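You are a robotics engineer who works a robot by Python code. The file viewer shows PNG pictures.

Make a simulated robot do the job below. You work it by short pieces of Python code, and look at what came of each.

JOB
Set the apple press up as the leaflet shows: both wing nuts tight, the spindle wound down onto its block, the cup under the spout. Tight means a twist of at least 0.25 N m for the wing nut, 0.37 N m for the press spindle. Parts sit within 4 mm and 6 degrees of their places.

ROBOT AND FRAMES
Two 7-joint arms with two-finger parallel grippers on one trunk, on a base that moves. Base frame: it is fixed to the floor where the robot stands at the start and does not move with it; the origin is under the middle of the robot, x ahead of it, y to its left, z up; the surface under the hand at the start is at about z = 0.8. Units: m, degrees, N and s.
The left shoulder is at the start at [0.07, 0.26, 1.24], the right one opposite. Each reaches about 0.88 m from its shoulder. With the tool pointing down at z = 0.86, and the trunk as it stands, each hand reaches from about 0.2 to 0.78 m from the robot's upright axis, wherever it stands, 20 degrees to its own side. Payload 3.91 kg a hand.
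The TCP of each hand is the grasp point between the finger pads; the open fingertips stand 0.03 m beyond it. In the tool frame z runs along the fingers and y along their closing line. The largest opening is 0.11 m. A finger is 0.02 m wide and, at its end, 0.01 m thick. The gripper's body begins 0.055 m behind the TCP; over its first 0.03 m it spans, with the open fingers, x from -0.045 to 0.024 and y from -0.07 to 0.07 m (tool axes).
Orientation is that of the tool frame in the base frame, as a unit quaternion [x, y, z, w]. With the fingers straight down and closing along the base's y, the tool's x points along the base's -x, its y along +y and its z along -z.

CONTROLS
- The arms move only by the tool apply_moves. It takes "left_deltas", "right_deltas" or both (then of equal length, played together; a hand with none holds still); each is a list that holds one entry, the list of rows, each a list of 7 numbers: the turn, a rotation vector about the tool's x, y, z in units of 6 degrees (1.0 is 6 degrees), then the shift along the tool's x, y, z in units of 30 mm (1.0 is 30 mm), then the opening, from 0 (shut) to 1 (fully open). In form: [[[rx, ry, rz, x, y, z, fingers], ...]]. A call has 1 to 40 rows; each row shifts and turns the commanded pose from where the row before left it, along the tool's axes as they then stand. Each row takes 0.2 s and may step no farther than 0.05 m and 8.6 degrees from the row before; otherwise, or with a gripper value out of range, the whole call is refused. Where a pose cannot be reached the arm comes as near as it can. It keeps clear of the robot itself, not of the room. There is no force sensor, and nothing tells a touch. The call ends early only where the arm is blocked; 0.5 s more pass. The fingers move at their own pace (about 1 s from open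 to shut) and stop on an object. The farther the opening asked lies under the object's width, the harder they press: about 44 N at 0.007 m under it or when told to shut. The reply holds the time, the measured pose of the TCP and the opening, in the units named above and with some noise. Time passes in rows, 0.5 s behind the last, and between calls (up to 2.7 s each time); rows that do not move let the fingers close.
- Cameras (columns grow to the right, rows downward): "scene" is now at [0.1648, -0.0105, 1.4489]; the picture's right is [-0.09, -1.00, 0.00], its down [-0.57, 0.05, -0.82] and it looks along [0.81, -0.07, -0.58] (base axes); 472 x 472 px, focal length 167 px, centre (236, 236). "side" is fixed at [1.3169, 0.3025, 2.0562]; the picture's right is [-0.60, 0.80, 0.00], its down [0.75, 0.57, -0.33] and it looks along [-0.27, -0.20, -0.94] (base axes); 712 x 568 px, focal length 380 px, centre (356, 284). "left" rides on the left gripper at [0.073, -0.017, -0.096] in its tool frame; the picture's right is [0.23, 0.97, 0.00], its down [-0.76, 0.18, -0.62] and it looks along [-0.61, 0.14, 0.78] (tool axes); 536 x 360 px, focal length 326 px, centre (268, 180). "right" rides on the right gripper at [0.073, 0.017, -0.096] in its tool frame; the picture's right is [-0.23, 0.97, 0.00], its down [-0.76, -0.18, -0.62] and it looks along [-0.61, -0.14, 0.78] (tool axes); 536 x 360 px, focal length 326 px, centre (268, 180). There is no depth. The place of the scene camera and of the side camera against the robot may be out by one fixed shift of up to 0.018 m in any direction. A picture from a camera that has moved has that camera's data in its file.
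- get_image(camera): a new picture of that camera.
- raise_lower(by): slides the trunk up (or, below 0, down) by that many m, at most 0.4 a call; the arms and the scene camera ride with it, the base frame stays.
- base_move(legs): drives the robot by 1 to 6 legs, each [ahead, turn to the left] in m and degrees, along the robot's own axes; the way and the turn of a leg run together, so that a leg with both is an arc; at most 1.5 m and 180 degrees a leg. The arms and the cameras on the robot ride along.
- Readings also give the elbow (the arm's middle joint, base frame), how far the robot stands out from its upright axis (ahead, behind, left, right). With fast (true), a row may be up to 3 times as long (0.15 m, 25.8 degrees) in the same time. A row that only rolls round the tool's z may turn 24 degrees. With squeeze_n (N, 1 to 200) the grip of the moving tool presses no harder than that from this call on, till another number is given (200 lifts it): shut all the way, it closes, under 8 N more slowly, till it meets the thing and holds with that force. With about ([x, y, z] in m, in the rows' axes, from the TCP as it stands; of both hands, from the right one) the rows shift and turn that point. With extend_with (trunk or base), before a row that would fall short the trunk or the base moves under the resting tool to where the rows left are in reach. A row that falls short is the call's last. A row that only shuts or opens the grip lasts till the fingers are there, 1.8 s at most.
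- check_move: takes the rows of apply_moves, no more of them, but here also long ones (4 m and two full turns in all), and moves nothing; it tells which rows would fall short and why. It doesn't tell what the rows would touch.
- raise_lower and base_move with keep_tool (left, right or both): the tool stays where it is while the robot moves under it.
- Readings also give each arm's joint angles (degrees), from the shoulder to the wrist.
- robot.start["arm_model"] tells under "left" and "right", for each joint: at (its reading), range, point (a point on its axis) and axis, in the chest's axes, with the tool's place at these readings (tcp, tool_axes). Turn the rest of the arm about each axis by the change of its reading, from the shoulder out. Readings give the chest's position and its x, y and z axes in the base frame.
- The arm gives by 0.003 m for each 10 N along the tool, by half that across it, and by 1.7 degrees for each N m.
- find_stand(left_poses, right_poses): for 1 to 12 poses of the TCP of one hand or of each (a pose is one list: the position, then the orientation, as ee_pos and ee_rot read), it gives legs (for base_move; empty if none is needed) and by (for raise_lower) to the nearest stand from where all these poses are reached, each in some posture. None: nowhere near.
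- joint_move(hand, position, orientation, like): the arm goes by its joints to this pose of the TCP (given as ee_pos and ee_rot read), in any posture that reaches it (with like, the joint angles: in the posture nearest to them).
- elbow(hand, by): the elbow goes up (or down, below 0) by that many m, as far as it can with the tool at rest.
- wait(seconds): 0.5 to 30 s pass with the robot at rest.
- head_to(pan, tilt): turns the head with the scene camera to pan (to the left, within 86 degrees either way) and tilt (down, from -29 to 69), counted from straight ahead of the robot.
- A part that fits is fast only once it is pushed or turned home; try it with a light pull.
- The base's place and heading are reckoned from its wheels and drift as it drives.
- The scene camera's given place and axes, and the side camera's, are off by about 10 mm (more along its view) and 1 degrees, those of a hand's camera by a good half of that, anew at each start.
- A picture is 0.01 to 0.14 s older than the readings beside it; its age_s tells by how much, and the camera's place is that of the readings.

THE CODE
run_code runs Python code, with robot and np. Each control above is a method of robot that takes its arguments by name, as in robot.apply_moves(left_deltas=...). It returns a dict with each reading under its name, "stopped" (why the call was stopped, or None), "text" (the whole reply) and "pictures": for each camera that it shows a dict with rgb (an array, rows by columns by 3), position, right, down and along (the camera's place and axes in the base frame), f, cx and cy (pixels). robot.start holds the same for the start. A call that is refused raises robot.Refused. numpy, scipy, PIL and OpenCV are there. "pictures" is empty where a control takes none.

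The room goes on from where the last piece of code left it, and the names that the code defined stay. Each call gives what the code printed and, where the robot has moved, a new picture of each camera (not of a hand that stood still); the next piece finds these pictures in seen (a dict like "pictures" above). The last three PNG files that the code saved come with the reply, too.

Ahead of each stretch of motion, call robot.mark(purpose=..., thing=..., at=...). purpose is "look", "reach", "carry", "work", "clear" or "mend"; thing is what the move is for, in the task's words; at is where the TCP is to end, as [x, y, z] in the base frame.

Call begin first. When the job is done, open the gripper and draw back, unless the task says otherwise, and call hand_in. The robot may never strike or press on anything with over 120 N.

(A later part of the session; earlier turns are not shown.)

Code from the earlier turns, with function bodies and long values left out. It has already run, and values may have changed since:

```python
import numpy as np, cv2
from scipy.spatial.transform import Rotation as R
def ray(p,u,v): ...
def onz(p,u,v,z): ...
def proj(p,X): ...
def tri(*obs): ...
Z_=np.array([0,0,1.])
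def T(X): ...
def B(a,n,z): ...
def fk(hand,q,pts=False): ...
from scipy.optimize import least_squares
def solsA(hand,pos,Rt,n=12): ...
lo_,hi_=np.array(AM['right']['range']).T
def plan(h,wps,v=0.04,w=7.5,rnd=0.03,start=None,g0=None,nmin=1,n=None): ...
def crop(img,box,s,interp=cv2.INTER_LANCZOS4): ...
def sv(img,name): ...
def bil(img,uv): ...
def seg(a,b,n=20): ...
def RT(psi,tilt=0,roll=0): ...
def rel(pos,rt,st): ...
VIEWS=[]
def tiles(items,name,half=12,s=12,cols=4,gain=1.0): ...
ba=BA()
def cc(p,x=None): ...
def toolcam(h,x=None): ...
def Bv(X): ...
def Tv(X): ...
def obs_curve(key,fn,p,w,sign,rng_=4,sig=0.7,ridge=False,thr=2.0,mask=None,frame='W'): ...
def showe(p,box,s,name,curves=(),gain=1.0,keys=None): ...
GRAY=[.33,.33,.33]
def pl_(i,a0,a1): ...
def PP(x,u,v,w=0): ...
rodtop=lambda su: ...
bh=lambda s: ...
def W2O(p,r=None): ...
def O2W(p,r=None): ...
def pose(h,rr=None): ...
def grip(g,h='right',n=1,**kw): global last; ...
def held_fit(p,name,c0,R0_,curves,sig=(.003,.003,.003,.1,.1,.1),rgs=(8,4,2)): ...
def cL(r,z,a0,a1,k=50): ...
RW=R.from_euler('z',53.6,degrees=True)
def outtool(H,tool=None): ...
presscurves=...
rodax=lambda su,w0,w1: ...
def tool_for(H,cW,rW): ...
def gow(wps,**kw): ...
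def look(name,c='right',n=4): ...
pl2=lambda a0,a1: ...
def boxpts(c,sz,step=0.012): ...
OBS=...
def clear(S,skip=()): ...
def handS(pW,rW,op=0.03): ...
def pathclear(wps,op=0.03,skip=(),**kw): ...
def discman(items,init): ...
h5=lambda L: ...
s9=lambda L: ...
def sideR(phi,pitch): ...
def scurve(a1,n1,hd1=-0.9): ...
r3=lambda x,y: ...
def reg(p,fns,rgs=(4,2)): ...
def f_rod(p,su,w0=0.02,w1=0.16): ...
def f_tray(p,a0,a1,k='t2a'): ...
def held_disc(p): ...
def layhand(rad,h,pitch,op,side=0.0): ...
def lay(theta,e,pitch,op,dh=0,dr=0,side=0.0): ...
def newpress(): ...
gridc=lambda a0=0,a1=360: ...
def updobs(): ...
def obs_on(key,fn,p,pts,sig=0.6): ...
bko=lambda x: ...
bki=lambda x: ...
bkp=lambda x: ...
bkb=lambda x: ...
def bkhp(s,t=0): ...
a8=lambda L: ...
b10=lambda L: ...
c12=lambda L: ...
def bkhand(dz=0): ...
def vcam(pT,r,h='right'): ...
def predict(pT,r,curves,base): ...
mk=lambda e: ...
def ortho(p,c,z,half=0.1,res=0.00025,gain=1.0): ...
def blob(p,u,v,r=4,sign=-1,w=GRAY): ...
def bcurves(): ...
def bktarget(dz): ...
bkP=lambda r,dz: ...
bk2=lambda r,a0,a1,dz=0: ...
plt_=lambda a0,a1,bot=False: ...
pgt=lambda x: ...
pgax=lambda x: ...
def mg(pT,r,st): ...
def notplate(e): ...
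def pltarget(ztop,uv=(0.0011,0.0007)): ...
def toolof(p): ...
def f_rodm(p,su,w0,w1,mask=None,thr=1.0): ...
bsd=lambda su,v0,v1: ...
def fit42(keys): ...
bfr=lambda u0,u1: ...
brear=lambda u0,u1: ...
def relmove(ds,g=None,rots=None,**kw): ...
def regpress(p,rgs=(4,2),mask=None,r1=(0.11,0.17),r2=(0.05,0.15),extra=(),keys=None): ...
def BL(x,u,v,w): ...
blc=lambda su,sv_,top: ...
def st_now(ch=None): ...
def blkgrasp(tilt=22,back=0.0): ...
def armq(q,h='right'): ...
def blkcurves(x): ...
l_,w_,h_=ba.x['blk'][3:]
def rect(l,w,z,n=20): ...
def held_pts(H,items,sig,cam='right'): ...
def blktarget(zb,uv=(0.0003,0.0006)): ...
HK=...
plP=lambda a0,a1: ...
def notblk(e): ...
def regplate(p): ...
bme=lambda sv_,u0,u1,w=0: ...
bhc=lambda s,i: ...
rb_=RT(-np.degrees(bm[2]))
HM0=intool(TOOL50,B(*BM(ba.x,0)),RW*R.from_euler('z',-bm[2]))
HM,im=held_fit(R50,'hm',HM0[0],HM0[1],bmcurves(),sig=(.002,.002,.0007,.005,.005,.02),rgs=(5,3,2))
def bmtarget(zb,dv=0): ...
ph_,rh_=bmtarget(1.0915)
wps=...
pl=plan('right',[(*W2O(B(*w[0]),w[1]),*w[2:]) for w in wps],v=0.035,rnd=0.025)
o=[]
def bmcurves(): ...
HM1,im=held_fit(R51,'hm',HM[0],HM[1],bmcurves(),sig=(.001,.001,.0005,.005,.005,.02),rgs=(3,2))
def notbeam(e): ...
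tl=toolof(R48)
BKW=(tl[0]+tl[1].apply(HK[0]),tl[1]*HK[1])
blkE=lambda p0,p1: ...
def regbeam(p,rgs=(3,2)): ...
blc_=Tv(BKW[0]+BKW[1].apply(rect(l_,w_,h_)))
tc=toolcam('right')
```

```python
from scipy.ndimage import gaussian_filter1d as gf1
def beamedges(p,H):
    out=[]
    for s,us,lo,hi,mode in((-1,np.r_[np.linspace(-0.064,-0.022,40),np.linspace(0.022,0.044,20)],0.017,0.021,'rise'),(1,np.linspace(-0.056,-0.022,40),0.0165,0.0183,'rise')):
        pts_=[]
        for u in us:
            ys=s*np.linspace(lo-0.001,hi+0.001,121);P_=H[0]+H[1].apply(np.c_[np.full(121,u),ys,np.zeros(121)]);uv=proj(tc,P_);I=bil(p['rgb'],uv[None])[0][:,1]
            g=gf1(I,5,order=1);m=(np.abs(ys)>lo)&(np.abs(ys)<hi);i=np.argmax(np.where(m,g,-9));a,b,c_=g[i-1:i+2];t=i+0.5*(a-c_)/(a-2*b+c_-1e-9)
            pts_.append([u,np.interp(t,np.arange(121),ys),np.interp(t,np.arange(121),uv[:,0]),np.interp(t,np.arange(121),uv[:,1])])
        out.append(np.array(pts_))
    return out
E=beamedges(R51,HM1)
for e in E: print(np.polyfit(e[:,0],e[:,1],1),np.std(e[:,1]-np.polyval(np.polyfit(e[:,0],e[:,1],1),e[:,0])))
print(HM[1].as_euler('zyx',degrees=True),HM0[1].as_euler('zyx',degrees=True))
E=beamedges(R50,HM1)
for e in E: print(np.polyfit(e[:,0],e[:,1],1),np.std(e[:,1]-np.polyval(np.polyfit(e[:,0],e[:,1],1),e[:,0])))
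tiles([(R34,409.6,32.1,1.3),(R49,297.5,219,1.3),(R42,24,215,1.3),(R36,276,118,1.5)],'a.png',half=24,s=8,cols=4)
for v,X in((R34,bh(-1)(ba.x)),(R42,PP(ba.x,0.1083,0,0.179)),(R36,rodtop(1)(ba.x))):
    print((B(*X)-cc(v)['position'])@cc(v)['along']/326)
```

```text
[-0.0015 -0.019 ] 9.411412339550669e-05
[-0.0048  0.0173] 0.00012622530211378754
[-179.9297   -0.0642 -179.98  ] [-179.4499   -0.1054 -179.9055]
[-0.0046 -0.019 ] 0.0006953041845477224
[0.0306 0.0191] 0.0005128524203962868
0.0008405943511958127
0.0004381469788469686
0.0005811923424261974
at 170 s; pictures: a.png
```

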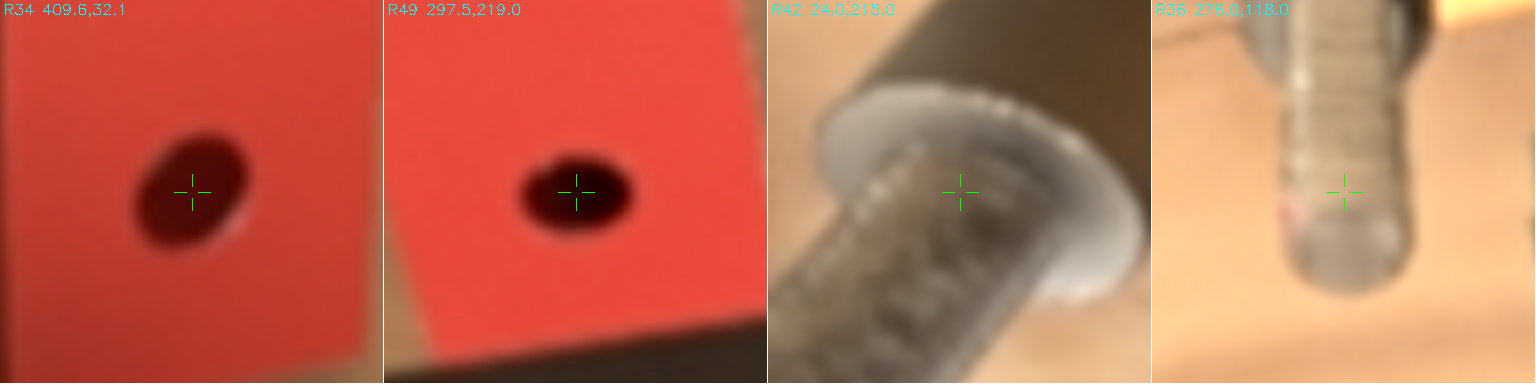

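```python
E=beamedges(R51,HM1)
def fitbeam(E,Hp,hole):
    def tf(v): return Hp[0]+v[:3],Hp[1]*R.from_rotvec(v[3:6])
    def f(v):
        c_,r_=tf(v);nz=r_.apply([0,0,1]);o=[]
        for e,k in zip(E,(6,7)):
            X=[]
            for u,w in e[:,2:]:
                o_,d=ray(tc,u,w);X.append(r_.inv().apply(o_+d*((c_-o_)@nz)/(d@nz)-c_))
            o.append((np.array(X)[:,1]-v[k])/0.0001/np.sqrt(len(e)/10))
        o.append((proj(tc,c_[None])[0]-hole)/0.3)
        return np.r_[np.concatenate(o),v[:6]/[.002,.002,.0005,.002,.003,.02]]
    s=least_squares(f,np.r_[np.zeros(6),-0.019,0.0175],x_scale=1e-3);print(s.x.round(4));return tf(s.x)
hole=proj(tc,HM1[0][None])[0]
HM2=fitbeam(E,(HM1[0],R.from_euler('zyx',[180,-0.1,180],degrees=True)),hole);print(HM2[0],HM2[1].as_euler('zyx',degrees=True))
def corr(H,p,cT_,rW_):
    tl=toolof(p);pw,rw=tool_for(H,B(*cT_),rW_);return T(pw)-T(tl[0]),rw*tl[1].inv()
RPW=lambda:RW*R.from_euler('z',-ba.x['press'][2])
d,q=corr(HM2,R51,PP(ba.x,0,0,1.0865+0.0235-0.8679),RPW());print(outtool(HM2,toolof(R51)),d,q.as_rotvec(degrees=True))
relmove([d],rots=[q],v=0.003)
look('R52',n=6);ba.add('vR52',ba.x['vR51'],[.001]*3+[.002]*3);regbeam(R52);print(outtool(HM2,toolof(R52)))
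```

```text
[ 0.      0.     -0.0001 -0.      0.0003  0.0024 -0.019   0.0174]
[-0.0009  0.0002  0.0088] [-179.8623   -0.1183 -179.9993]
(array([0.2476, 0.2491, 1.1144]), array([-0.3196,  0.2645,  0.166 ])) [ 0.0002 -0.0004 -0.0044] [ 0.4026  0.0998 -0.3004]
right 3 rows; err mm [-0.8 -0.9 -0.4] deg [0.06 0.03 0.27]
t 170.4 stopped None base [0.1158, -0.1741, 51.8] chest 1.3208
  left T [ 0.6524 -0.6552  1.2282] [-0.035, 0.975, 0.067, 0.209] open 0.1099 q [-33.9, 129.7, 37.6, 119.2, -46.7, 13.1, 108.1]
  right T [0.2391 0.2601 1.1202] [-0.442, 0.897, 0.001, -0.001] open 0.038 q [29.2, 135.4, -68.2, 132.5, -43.9, 11.4, 99.6]
rms {'bk2o@R52': 0.5, 'bk2i@R52': 0.3, 'plA@R52': 0.4, 'pk0@R52': 0.2, 'pk2@R52': 0.3, 'bs+@R52': 0.1, 'bfr@R52': 0.2, 'blkn@R52': 0.3}
vR52 [-0.0001 -0.0011 -0.0004 -0.0021  0.0004 -0.0007] +- [0.0003 0.0004 0.0005 0.0014 0.0008 0.0016]
(array([0.2463, 0.249 , 1.1106]), array([ 0.0707, -0.1207,  0.1098]))
at 170 s; pictures: scene, right, side
```

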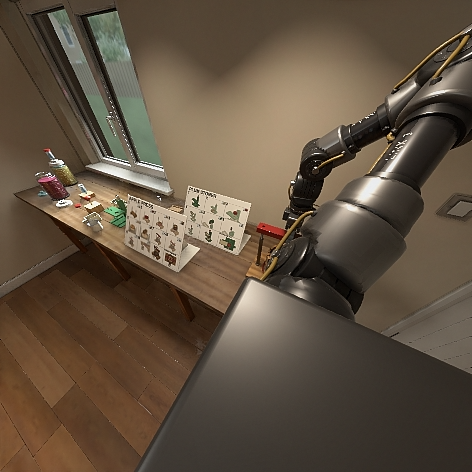

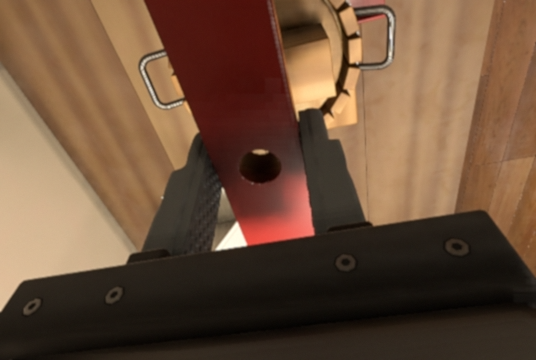

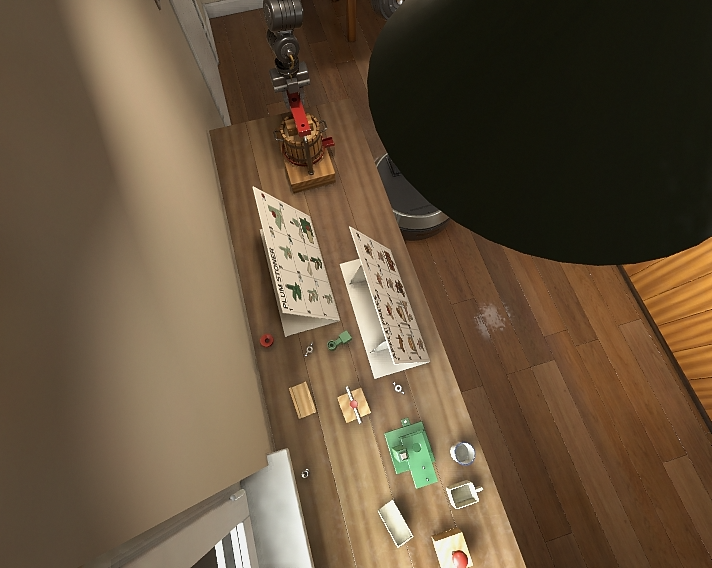

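```python
d,q=corr(HM2,R52,PP(ba.x,0,0,1.0848+0.0235-0.8679),RPW());print(d,q.as_rotvec(degrees=True))
relmove([d],rots=[q],v=0.003)
look('R53',n=6);ba.add('vR53',ba.x['vR52'],[.001]*3+[.002]*3);regbeam(R53);print(outtool(HM2,toolof(R53)))
```

```text
[ 0.0016 -0.0003 -0.0023] [-0.1391  0.0149 -0.2442]
right 1 rows; err mm [ 1.   0.  -0.2] deg [ 0.16  0.07 -0.19]
t 171.2 stopped None base [0.1159, -0.174, 51.8] chest 1.3208
  left T [ 0.6525 -0.6551  1.2282] [-0.035, 0.975, 0.067, 0.209] open 0.1099 q [-33.9, 129.7, 37.6, 119.2, -46.7, 13.1, 108.1]
  right T [0.2416 0.2621 1.118 ] [-0.439, 0.898, 0.002, -0.001] open 0.038 q [29.0, 134.8, -68.0, 132.4, -44.0, 11.1, 100.4]
rms {'bk2o@R53': 0.4, 'bk2i@R53': 0.4, 'plA@R53': 0.4, 'pk0@R53': 0.2, 'pk2@R53': 0.2, 'bs+@R53': 0.2, 'bfr@R53': 0.1, 'blkn@R53': 0.6}
vR53 [ 0.     -0.0012 -0.0003 -0.0023  0.0011 -0.0012] +- [0.0003 0.0004 0.0004 0.0013 0.0008 0.0016]
(array([0.2489, 0.2485, 1.1073]), array([ 0.0296, -0.1575, -0.3162]))
at 171 s; pictures: scene, side
```

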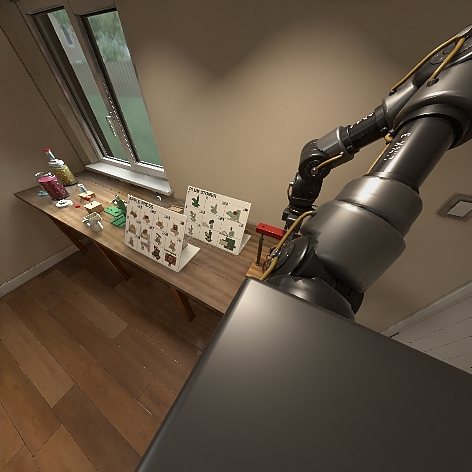

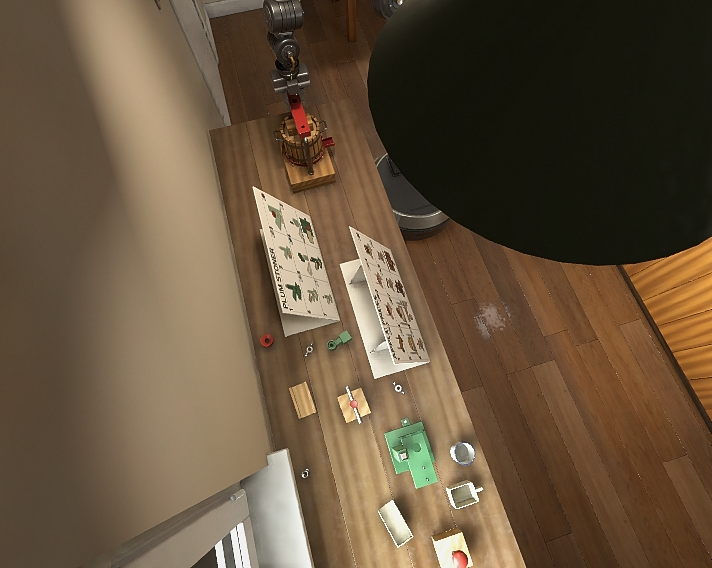

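```python
relmove([(-0.0007,0.0001,-0.0005),(-0.0007,0.0001,-0.006)],rots=[R.from_euler('z',0.1,degrees=True)]*2,v=0.002,rnd=0)
look('R54',n=6);ba.add('vR54',ba.x['vR53'],[.001]*3+[.002]*3);regbeam(R54);print(outtool(HM2,toolof(R54)))
for e in beamedges(R54,HM2): print(np.polyfit(e[:,0],e[:,1],1))
def diffim(a,b,box,s=2): return crop(np.dstack([a['rgb'][...,0],b['rgb'][...,0],b['rgb'][...,0]]),box,s)
sv(diffim(R53,R54,(100,0,420,260),3),'a.png')
```

```text
right 5 rows; err mm [-0.3  0.4  0.8] deg [ 0.02 -0.07 -0.11]
t 172.3 stopped None base [0.1158, -0.174, 51.8] chest 1.3208
  left T [ 0.6523 -0.6552  1.2282] [-0.035, 0.975, 0.067, 0.209] open 0.1099 q [-33.9, 129.7, 37.6, 119.2, -46.7, 13.1, 108.1]
  right T [0.2403 0.26   1.1128] [-0.439, 0.898, 0.002, -0.001] open 0.038 q [29.2, 134.1, -68.7, 132.3, -43.8, 10.2, 100.3]
rms {'bk2o@R54': 0.4, 'bk2i@R54': 0.3, 'plA@R54': 0.3, 'pk0@R54': 0.2, 'pk2@R54': 0.2, 'bs+@R54': 0.1, 'bfr@R54': 0.2, 'blkn@R54': 0.3}
vR54 [-0.0006 -0.0017 -0.0013 -0.0027 -0.0014 -0.0024] +- [0.0003 0.0004 0.0004 0.0014 0.0008 0.0016]
(array([0.2482, 0.2486, 1.1018]), array([ 0.0057, -0.2526, -0.2556]))
[-0.0002 -0.0191]
[0.0056 0.0176]
at 172 s; pictures: scene, right, side, a.png
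```

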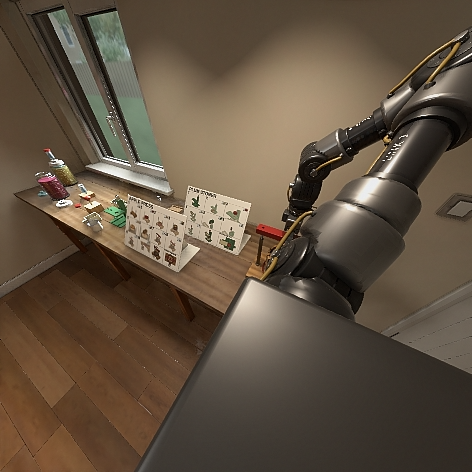

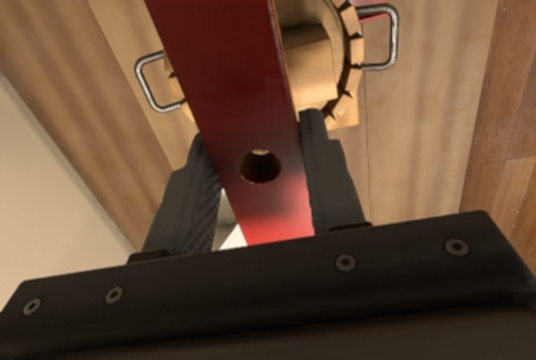

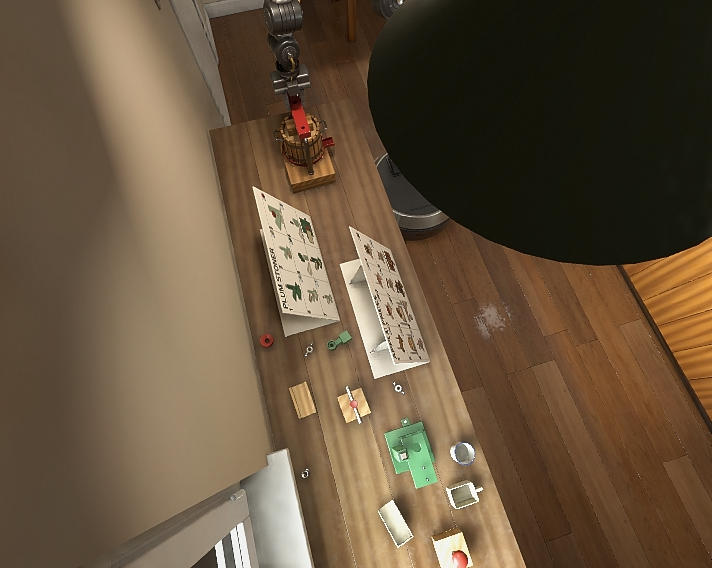

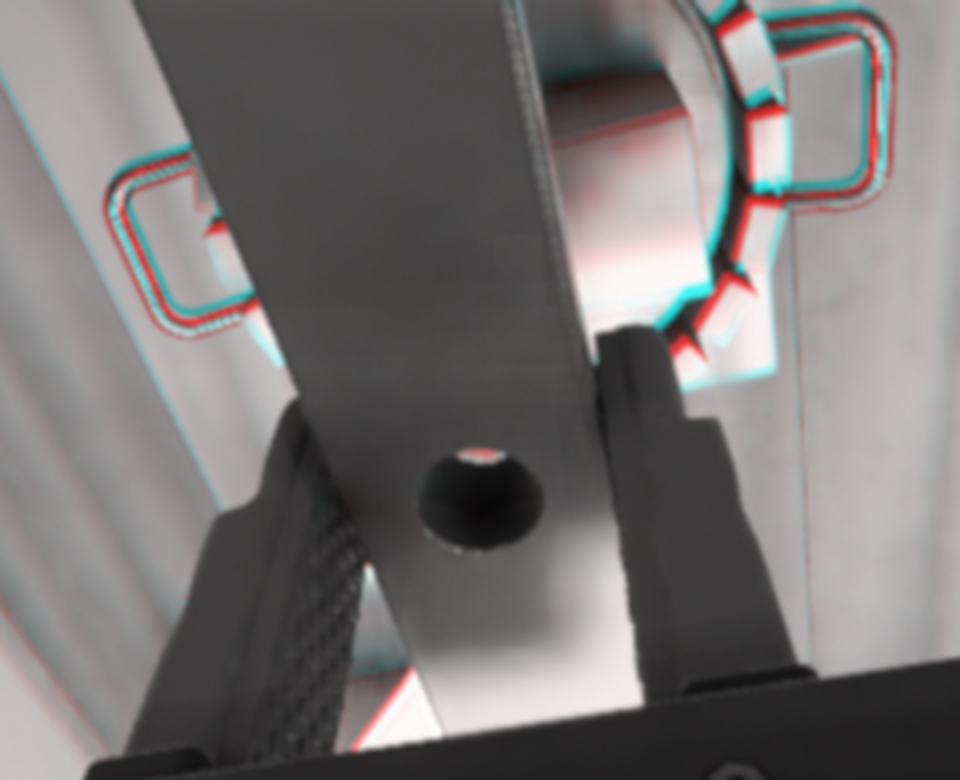

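```python
relmove([(-0.0002,0,-0.033)],v=0.007)
look('R55',n=6);ba.add('vR55',ba.x['vR54'],[.001]*3+[.002]*3);regbeam(R55,(4,2));print(outtool(HM2,toolof(R55)),outtool(HM2))
sv(diffim(R54,R55,(100,0,420,260),3),'a.png')
```

```text
right 7 rows; err mm [-0.4  0.  -0.2] deg [-0.   -0.04  0.04]
t 174.2 stopped None base [0.1159, -0.174, 51.8] chest 1.3208
  left T [ 0.6523 -0.6553  1.2282] [-0.035, 0.975, 0.067, 0.209] open 0.1099 q [-33.9, 129.7, 37.6, 119.2, -46.7, 13.1, 108.1]
  right T [0.2399 0.2601 1.0793] [-0.439, 0.898, 0.001, 0.0] open 0.038 q [29.8, 129.6, -72.9, 131.7, -42.3, 5.0, 99.8]
rms {'bk2o@R55': 0.4, 'bk2i@R55': 0.4, 'plA@R55': 0.5, 'pk0@R55': 0.8, 'pk2@R55': 0.8, 'bs+@R55': 0.1, 'bfr@R55': 0.3, 'blkn@R55': 0.4}
vR55 [-0.0008 -0.002  -0.0015 -0.0041 -0.0019 -0.0029] +- [0.0003 0.0004 0.0005 0.0015 0.0008 0.0016]
(array([0.2471, 0.2487, 1.0699]), array([-0.0517, -0.2324, -0.2919])) (array([0.249 , 0.2472, 1.0703]), array([ 0.1486,  0.066 , -0.3587]))
at 174 s; pictures: scene, right, side, a.png
```

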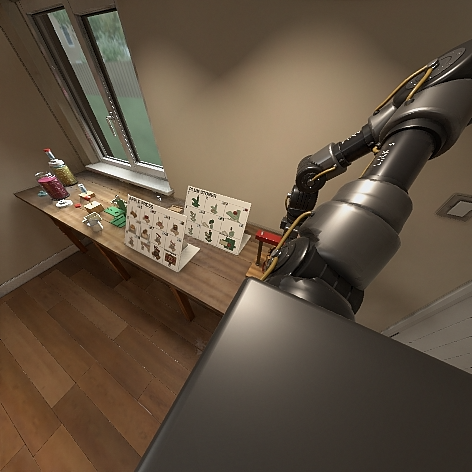

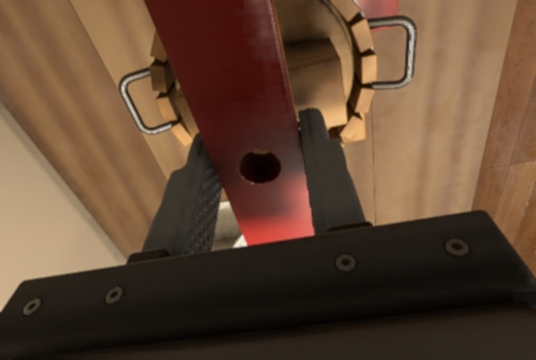

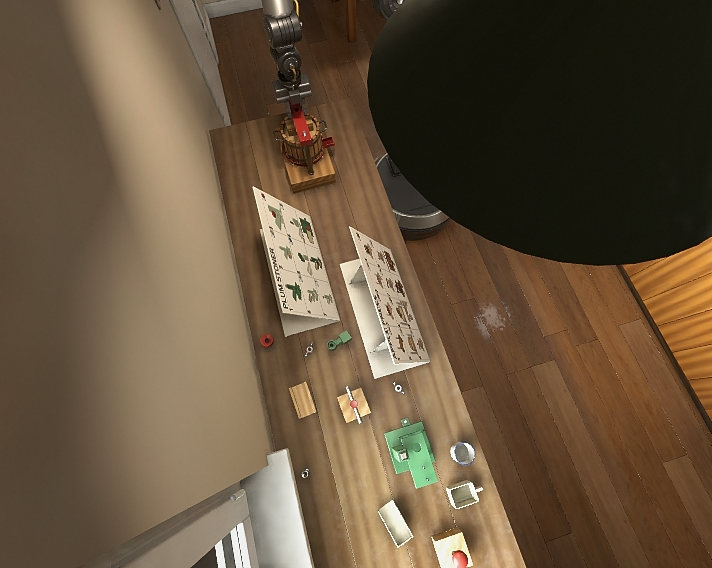

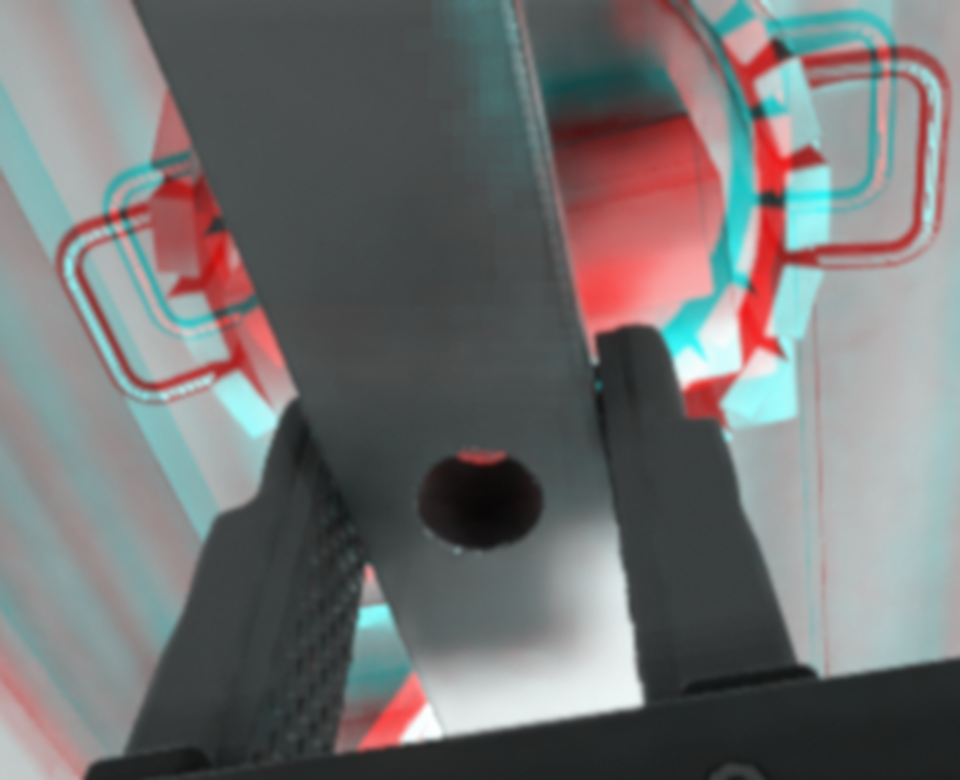

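```python
relmove([(0,0,-0.0025)],v=0.002)
look('R56',n=6);ba.add('vR56',ba.x['vR55'],[.001]*3+[.002]*3);regbeam(R56,(3,2));print(outtool(HM2,toolof(R56)),outtool(HM2))
```

```text
right 3 rows; err mm [ 0.2 -0.3 -0.1] deg [0.08 0.09 0.  ]
t 174.9 stopped None base [0.1159, -0.174, 51.8] chest 1.3208
  left T [ 0.6523 -0.6553  1.2282] [-0.035, 0.975, 0.067, 0.209] open 0.1099 q [-33.9, 129.7, 37.6, 119.2, -46.7, 13.1, 108.1]
  right T [0.2405 0.2607 1.0764] [-0.439, 0.898, 0.003, 0.0] open 0.038 q [29.8, 129.3, -73.3, 131.5, -42.1, 4.8, 99.6]
rms {'bk2o@R56': 0.6, 'bk2i@R56': 0.4, 'plA@R56': 0.5, 'pk0@R56': 0.3, 'pk2@R56': 0.6, 'bs+@R56': 0.1, 'bfr@R56': 0.2, 'blkn@R56': 0.9}
vR56 [ 0.0002 -0.0008 -0.0011 -0.0058 -0.     -0.0028] +- [0.0003 0.0004 0.0004 0.0015 0.0008 0.0016]
(array([0.2472, 0.2487, 1.0668]), array([-0.085 , -0.3994, -0.1898])) (array([0.2489, 0.2476, 1.0678]), array([ 0.269 ,  0.056 , -0.3539]))
at 175 s; pictures: scene, side
```

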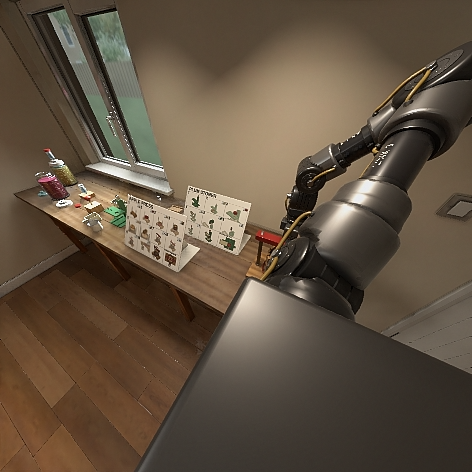

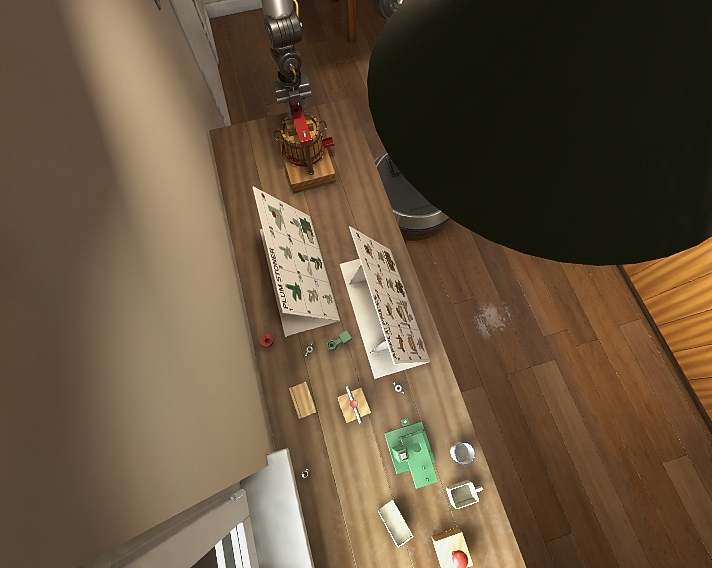

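```python
ws=np.linspace(0.14,0.22,161);uv=proj(cc(R42),Bv(PP(ba.x,0.1083,0,ws)));i=np.argmin(np.linalg.norm(uv-[26.5,215],axis=1));print('shoulder z',ws[i]+0.8679,uv[i])
relmove([(0,0,-0.003)],v=0.002)
look('R57',n=6);ba.add('vR57',ba.x['vR56'],[.001]*3+[.002]*3);regbeam(R57,(3,2));print(outtool(HM2,toolof(R57)),outtool(HM2))
sv(diffim(R54,R57,(100,0,420,260),3),'a.png')
```

```text
shoulder z 1.0434 [ 27.0859 215.377 ]
right 4 rows; err mm [-1.  -0.3  3. ] deg [-0.13 -0.23 -0.15]
t 175.8 stopped None base [0.1158, -0.1741, 51.8] chest 1.3208
  left T [ 0.6536 -0.6568  1.2268] [-0.035, 0.975, 0.066, 0.211] open 0.1099 q [-33.9, 129.7, 37.5, 119.3, -46.7, 13.1, 108.1]
  right T [0.2402 0.2591 1.0761] [-0.438, 0.899, 0.001, 0.001] open 0.038 q [29.8, 129.2, -73.3, 131.5, -42.1, 4.5, 99.8]
rms {'bk2o@R57': 0.5, 'bk2i@R57': 0.3, 'plA@R57': 0.4, 'pk0@R57': 0.8, 'pk2@R57': 0.5, 'bs+@R57': 0.3, 'bfr@R57': 0.2, 'blkn@R57': 1.5}
vR57 [ 0.0007 -0.0013 -0.0005 -0.0044 -0.0009 -0.0029] +- [0.0003 0.0004 0.0004 0.0015 0.0008 0.0016]
(array([0.2487, 0.2477, 1.0665]), array([-0.1876, -0.2927, -0.3008])) (array([0.2481, 0.247 , 1.0678]), array([ 0.0055,  0.0146, -0.5034]))
at 176 s; pictures: scene, side, a.png
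```

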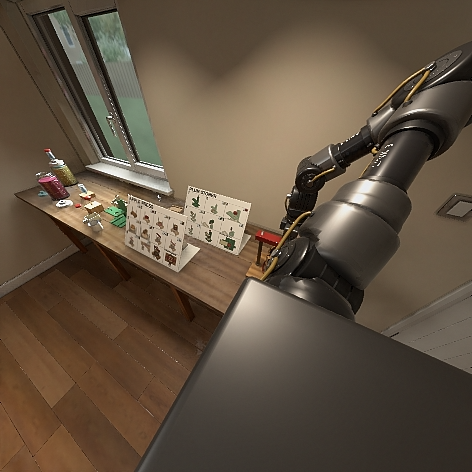

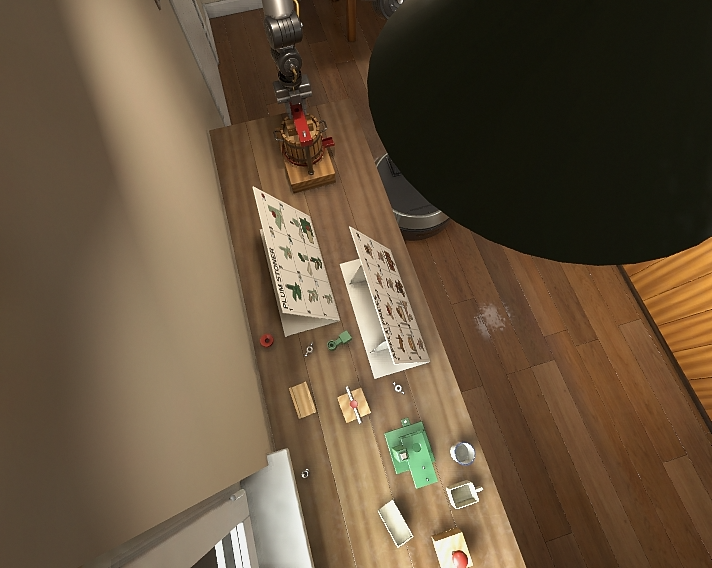

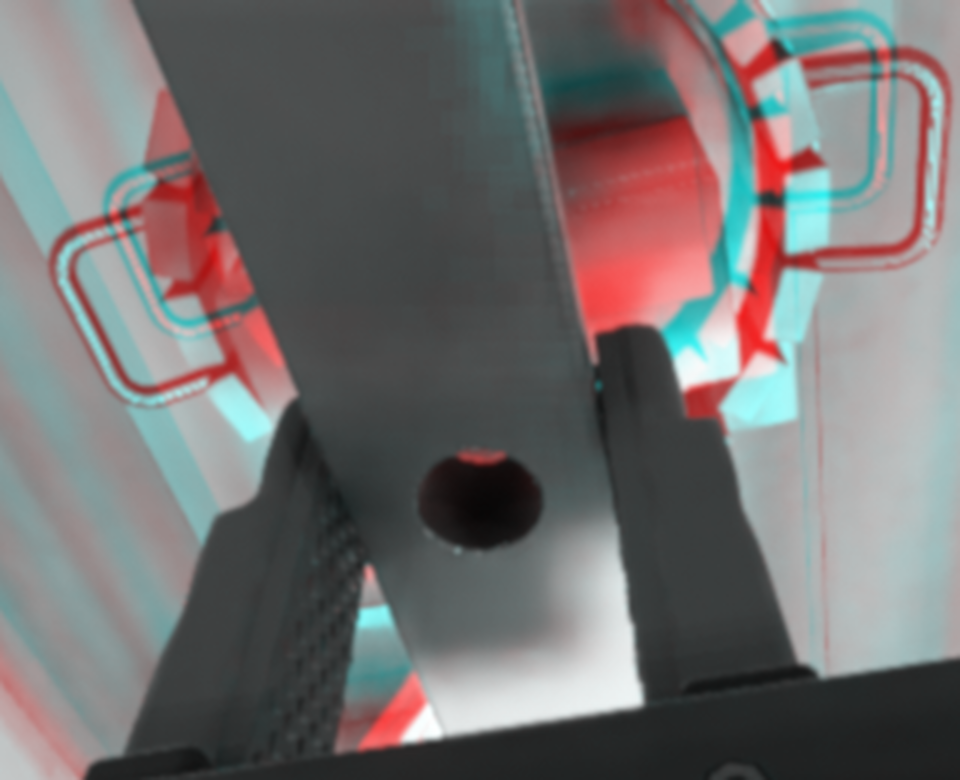

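```python
BEAMTOP=1.0667
def seenin(X,cams=('right',)):
    its=[]
    for v in VIEWS:
        if v['cam'] not in cams: continue
        c_=cc(v);P_=B(*X);dep=(P_-c_['position'])@c_['along']
        if dep<0.05: continue
        u,w=proj(c_,P_[None])[0]
        if 8<u<528 and 8<w<275-0.15*u: its.append((v,u,w));print(v['name'],round(u),round(w),round(dep,2),T(c_['position']).round(3))
    return its
i1=seenin((0.975,0.433,0.812));i2=seenin((1.181,0.193,0.812))
tiles(i1,'a.png',half=24,s=6,cols=5);tiles(i2,'b.png',half=30,s=5,cols=5)
```

```text
R32 345 102 0.56 [1.242 0.36  1.338]
R12 462 72 0.47 [0.952 0.422 1.273]
R28 365 145 0.52 [1.261 0.502 1.253]
R29 441 184 0.31 [1.271 0.436 1.055]
R31 447 183 0.31 [1.274 0.434 1.05 ]
R32 166 12 0.48 [1.242 0.36  1.338]
at 176 s; pictures: a.png, b.png
```

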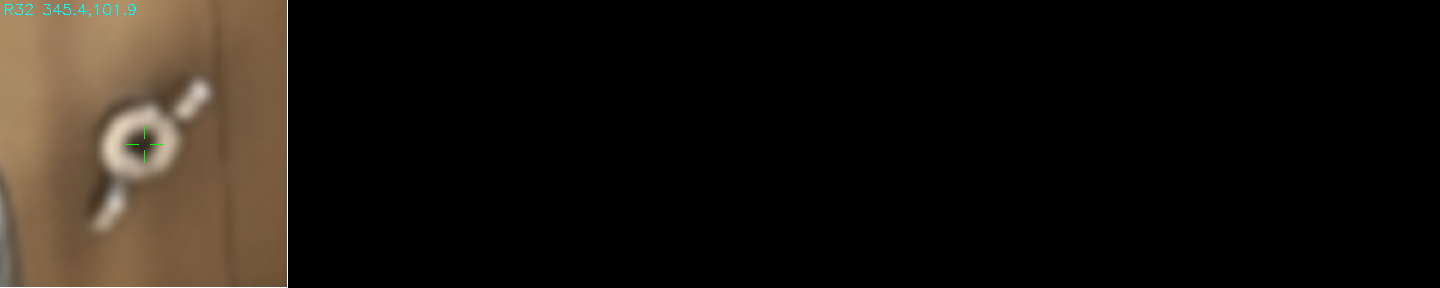

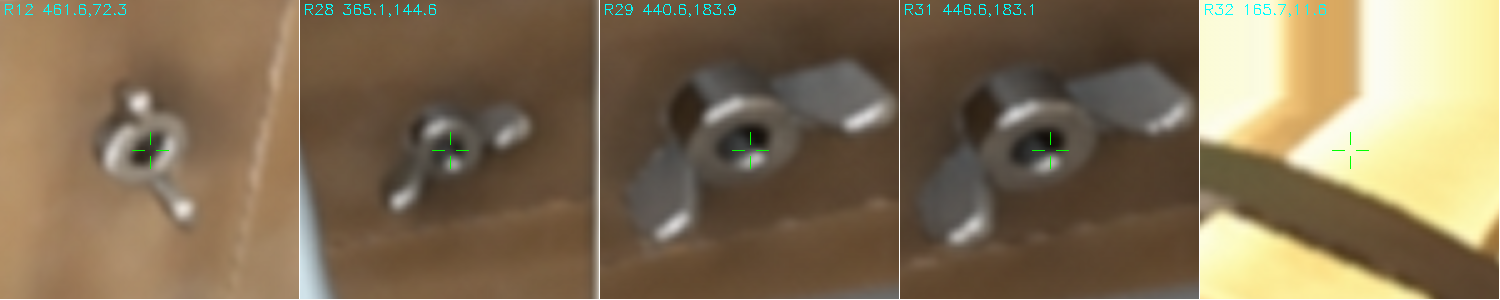

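```python
def tl2(v,u0,v0,i,j,half,s): return (v,u0+(i-half*s)/s,v0+(j-half*s)/s)
def triT(*obs): 
    X,e=tri(*[(cc(v),u,w) for v,u,w in obs]);return T(X),e
A1=triT(tl2(R12,461.6,72.3,183,208,30,5),tl2(R29,440.6,183.9,868-600,118,30,5),tl2(R28,365.1,144.6,510-300,130,30,5))
A2=triT(tl2(R12,461.6,72.3,139,102,30,5),tl2(R29,440.6,183.9,673-600,228,30,5),tl2(R28,365.1,144.6,402-300,198,30,5))
A0=triT(tl2(R12,461.6,72.3,147,150,30,5),tl2(R29,440.6,183.9,744-600,141,30,5),tl2(R28,365.1,144.6,446-300,146,30,5))
print(A1,A2,A0);d=A1[0]-A2[0];print('nut2 wing dir',np.degrees(np.arctan2(-d[1],d[0]))%180,np.linalg.norm(d))
zw=(A1[0][2]+A2[0][2])/2
w1=T(onz(cc(R32),*tl2(R32,345.4,101.9,200,92,24,6)[1:],zw));w2=T(onz(cc(R32),*tl2(R32,345.4,101.9,105,215,24,6)[1:],zw));w0=T(onz(cc(R32),*tl2(R32,345.4,101.9,140,143,24,6)[1:],A0[0][2]))
d=w1-w2;print(w1,w2,w0,'nut1 wing dir',np.degrees(np.arctan2(-d[1],d[0]))%180)
print(OBS['plum'].min(0),OBS['plum'].max(0))
pp=OBS['plum'];showe(R32,(260,60,480,250),5,'a.png',[pp[pp[:,0]>pp[:,0].max()-0.03]])
showe(D49,(240,180,360,360),5,'b.png',[pp[pp[:,0]>pp[:,0].max()-0.03]])
```

```text
(array([1.1734, 0.2144, 0.8462]), [0.0146, 0.0096, 0.0058]) (array([1.189 , 0.1698, 0.7909]), [0.0184, 0.011, 0.0082]) (array([1.1816, 0.1932, 0.8099]), [0.0005, 0.0005, 0.0002])
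nut2 wing dir 70.77113644240382 0.07268949394456957
[0.9901 0.4489 0.8186] [0.9588 0.4188 0.8186] [0.9745 0.4322 0.8099] nut1 wing dir 136.119790707986
[0.49  0.298 0.8  ] [0.91  0.461 1.07 ]
at 176 s; pictures: a.png, b.png
```

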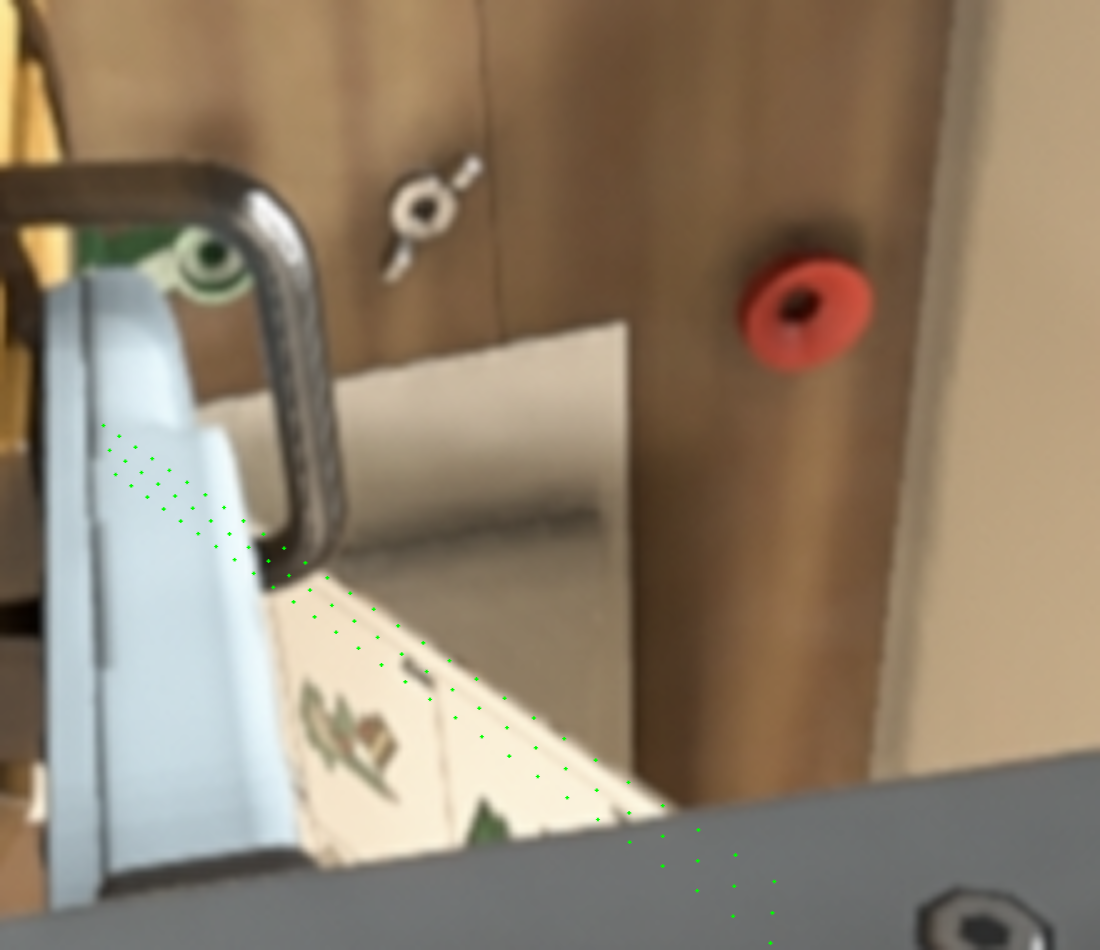

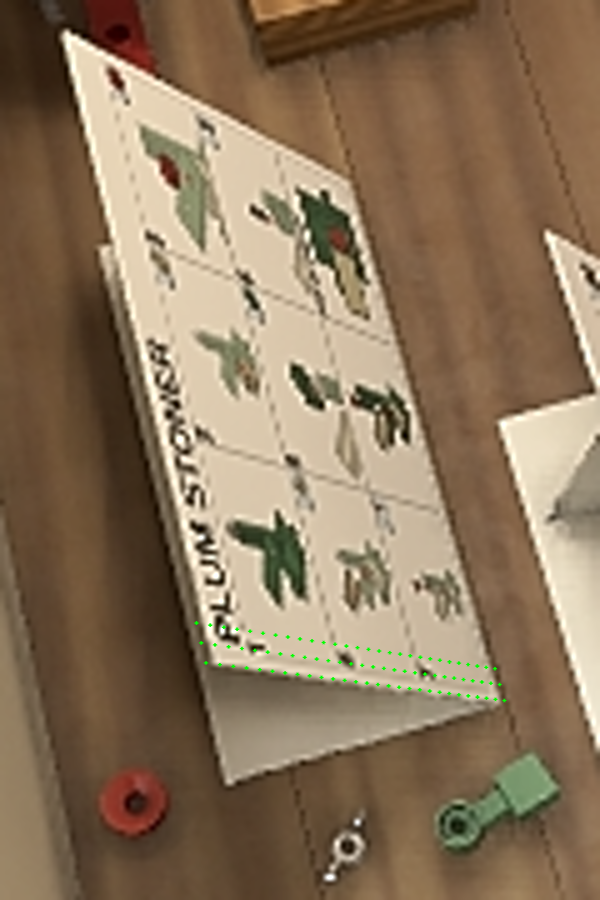

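```python
A1=triT(tl2(R12,461.6,72.3,139,102,30,5),tl2(R29,440.6,183.9,868-600,118,30,5),tl2(R28,365.1,144.6,510-300,130,30,5))
A2=triT(tl2(R12,461.6,72.3,183,208,30,5),tl2(R29,440.6,183.9,673-600,228,30,5),tl2(R28,365.1,144.6,402-300,198,30,5))
print(A1,A2)
A1b=triT(tl2(R12,461.6,72.3,183,208,30,5),tl2(R29,440.6,183.9,868-600,118,30,5));print(A1b)
for u,v in((868-600,118),(673-600,228)): print(T(onz(cc(R29),*tl2(R29,440.6,183.9,u,v,30,5)[1:],0.822)))
for u,v in((139,102),(183,208)): print(T(onz(cc(R12),*tl2(R12,461.6,72.3,u,v,30,5)[1:],0.822)))
print(OBS['stoner'].min(0),OBS['stoner'].max(0),OBS['apple'].min(0),OBS['apple'].max(0))
showe(D49,(360,350,490,500),6,'a.png',[OBS['stoner'][::3],OBS['holder'][::3]])
```

```text
(array([1.1632, 0.2006, 0.8185]), [0.0004, 0.0004, 0.0006]) (array([1.1982, 0.1839, 0.8187]), [0.0007, 0.0001, 0.0007])
(array([1.1758, 0.2107, 0.8447]), [0.0119, 0.0119])
[1.1644 0.2038 0.822 ]
[1.1991 0.1874 0.822 ]
[1.1613 0.2026 0.822 ]
[1.196  0.1864 0.822 ]
[1.29  0.135 0.8  ] [1.47   0.2725 0.975 ] [0.714 0.055 0.8  ] [1.135 0.245 1.067]
at 176 s; pictures: a.png
```

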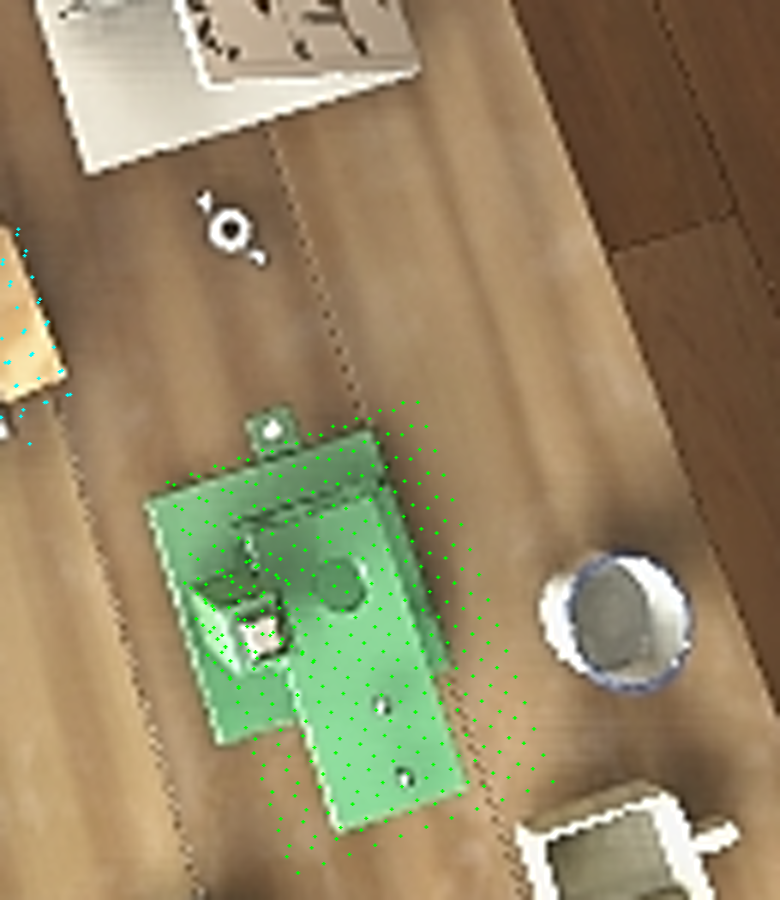

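```python
def armq_st(q,st,skip=()):
    p,Rt,J=fk('right',q,True);Rz=R.from_euler('z',53.6+st[2],degrees=True)
    sh,el,wr,tp=[T(Rz.apply(x_)+B(st[0],st[1],st[3])) for x_ in(J[1][0],J[3][0],J[5][0],p)]
    S=np.vstack([np.c_[seg(sh,el,12),np.full(12,0.06)],np.c_[seg(el,wr,12),np.full(12,0.045)],[[*el,0.07]],[[*wr,0.055]]])
    return clear(S,skip)[0]
def nutgrasp(c,psi,tilt,back=0.0,lift=0.0):
    r=RT(psi,tilt);zt_=r.apply([0,0,1]);hz=zt_-Z_*(zt_@Z_)
    tip=B(c[0],c[1],0.799+0.002+0.01*np.sin(np.radians(abs(tilt))))+hz*0.004
    return tuple(T(tip-zt_*(0.03+back))+[0,0,lift]),r
N1=(0.9745,0.4322);N2=(1.1812,0.193)
for psi,tl in((185,-12),(200,-12),(200,-15),(200,-18)):
    P_,r=nutgrasp(N2,psi,tl);print(psi,tl,clear(handS(B(*P_),r,0.04),('wn2',))[1:4])
    for st in((0.9,-0.43),(1.0,-0.43),(1.1,-0.45)):
        s=(*st,-0.9,1.32);Q,_=solsA('right',*rel(B(*P_),r,s),n=10)
        if len(Q): m=np.minimum(Q-lo_,hi_-Q).min(1);print('   ',st,m.max().round(),Q[m.argmax()].round(),sorted(armq_st(q,s) for q in Q)[::max(1,len(Q)-1)])
for psi,tl in((150,-8),(150,-12),(165,-8)):
    P_,r=nutgrasp(N1,psi,tl);print(psi,tl,clear(handS(B(*P_),r,0.04),('wn1',))[1:4])
    for st in((0.75,-0.35),(0.85,-0.35),(0.95,-0.36)):
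        s=(*st,-0.9,1.32);Q,_=solsA('right',*rel(B(*P_),r,s),n=10)
        if len(Q): m=np.minimum(Q-lo_,hi_-Q).min(1);print('   ',st,m.max().round(),Q[m.argmax()].round(),sorted(armq_st(q,s) for q in Q)[::max(1,len(Q)-1)])
```

```text
185 -12 [(0.023, 'apple'), (0.027, 'stoner'), (0.066, 'holder')]
    (1.0, -0.43) 27.0 [ -5.  84. -41.  96. -57. -10. -90.] [(0.012, 'apple')]
    (1.1, -0.45) 21.0 [-45.  97. -34. 101. -22.  -5. -88.] [(0.008, 'apple'), (0.036, 'apple')]
200 -12 [(0.013, 'apple'), (0.027, 'stoner'), (0.068, 'holder')]
    (1.1, -0.45) 42.0 [  17.   94.  -88.  102.  -31.  -12. -106.] [(0.01, 'apple'), (0.034, 'apple')]
200 -15 [(0.018, 'apple'), (0.022, 'stoner'), (0.07, 'holder')]
    (1.1, -0.45) 42.0 [   1.   93.  -70.  102.  -36.  -13. -104.] [(0.041, 'apple'), (0.044, 'apple')]
200 -18 [(0.016, 'stoner'), (0.023, 'apple'), (0.072, 'holder')]
    (0.9, -0.43) 9.0 [  44.   71.  -77.   80.  -75.  -13. -103.] [(0.012, 'apple'), (0.017, 'apple')]
    (1.0, -0.43) 5.0 [ -12.   74.  -17.   93.  -79.  -23. -105.] [(0.008, 'apple')]
    (1.1, -0.45) 41.0 [  26.   91.  -91.  101.  -43.  -14. -103.] [(0.021, 'apple'), (0.055, 'apple')]
150 -8 [(0.029, 'lever'), (0.032, 'plum'), (0.086, 'ring')]
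    (0.85, -0.35) 49.0 [ 33.  85. -98.  59. -35.  27. -76.] [(0.036, 'plum'), (0.037, 'plum')]
    (0.95, -0.36) 28.0 [-38.  88. -47.  61. -13.  30. -68.] [(0.037, 'plum'), (0.037, 'plum')]
150 -12 [(0.03, 'lever'), (0.045, 'plum'), (0.086, 'ring')]
    (0.85, -0.35) 30.0 [ 16.  80. -68.  48. -54.  25. -90.] [(0.049, 'plum'), (0.05, 'plum')]
    (0.95, -0.36) 55.0 [ -6.  87. -75.  57. -23.  33. -73.] [(0.05, 'plum'), (0.05, 'plum')]
165 -8 [(0.025, 'lever'), (0.034, 'plum'), (0.089, 'ring')]
    (0.75, -0.35) 26.0 [  42.   74.  -87.   41.  -58.   20. -104.] [(0.039, 'plum'), (0.039, 'plum')]
    (0.85, -0.35) 36.0 [ -13.   83.  -39.   58.  -48.   17. -100.] [(0.039, 'plum'), (0.039, 'plum')]
    (0.95, -0.36) 17.0 [ -49.   68.   21.   49.  -65.    2. -128.] [(0.039, 'plum'), (0.039, 'plum')]
at 176 s; pictures: none, as the robot has not moved
```

```python
OBS['beam']=boxpts([*PP(ba.x,0,0)[:2],1.055],[0.264,0.038,0.0235])
pn=T(O2W(pose('right')[0]));rn=O2W(*pose('right'))[1];s0=st_now()
pe=(s0[0]+0.135,s0[1]+0.765,1.15)
robot.mark(purpose='clear',thing='red beam',at=[float(v) for v in W2O(B(pn[0],pn[1],1.15))])
grip(0.47)
pg_,rg_=nutgrasp(N1,150,-6)
robot.mark(purpose='reach',thing='wing nut',at=[float(v) for v in W2O(B(*pg_))])
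wps=[((pn[0],pn[1],1.14),rn,0.47),(pe,rg_,0.36)];print(pathclear(wps))
gow(wps,v=0.035,w=8.4,rnd=0.015)
look('R58');look('D58','side')
legs=scurve(0.86,-0.35);print(legs)
showe(R58,(0,0,536,300),2,'a.png',[rodax(1,0.2,0.2154)(ba.x),rodax(-1,0.2,0.2154)(ba.x),PP(ba.x,*rect(0.132,0.019,BEAMTOP-0.8679).T)])
```

```text
opening 0.0521 stopped None T [0.2473 0.2468 1.0739]
[(0.004, 'beam'), (0.045, 'block'), (0.077, 'basket'), (0.088, 'rods')]
right 22 rows; err mm [ 0.6  0.5 -1.6] deg [-0.13  0.32  0.22]
t 181.5 stopped None base [0.1159, -0.174, 51.8] chest 1.3201
  left T [ 0.6529 -0.6574  1.2288] [-0.035, 0.975, 0.066, 0.211] open 0.1099 q [-33.9, 129.7, 37.6, 119.2, -46.7, 13.1, 108.1]
  right T [0.252  0.4273 1.1481] [0.979, 0.198, -0.055, 0.011] open 0.0402 q [-1.3, 130.7, -66.5, 91.6, -28.6, 42.2, -64.0]
[[0.367, 1.79], [0.367, -1.87]]
at 181 s; pictures: scene, right, side, a.png
```

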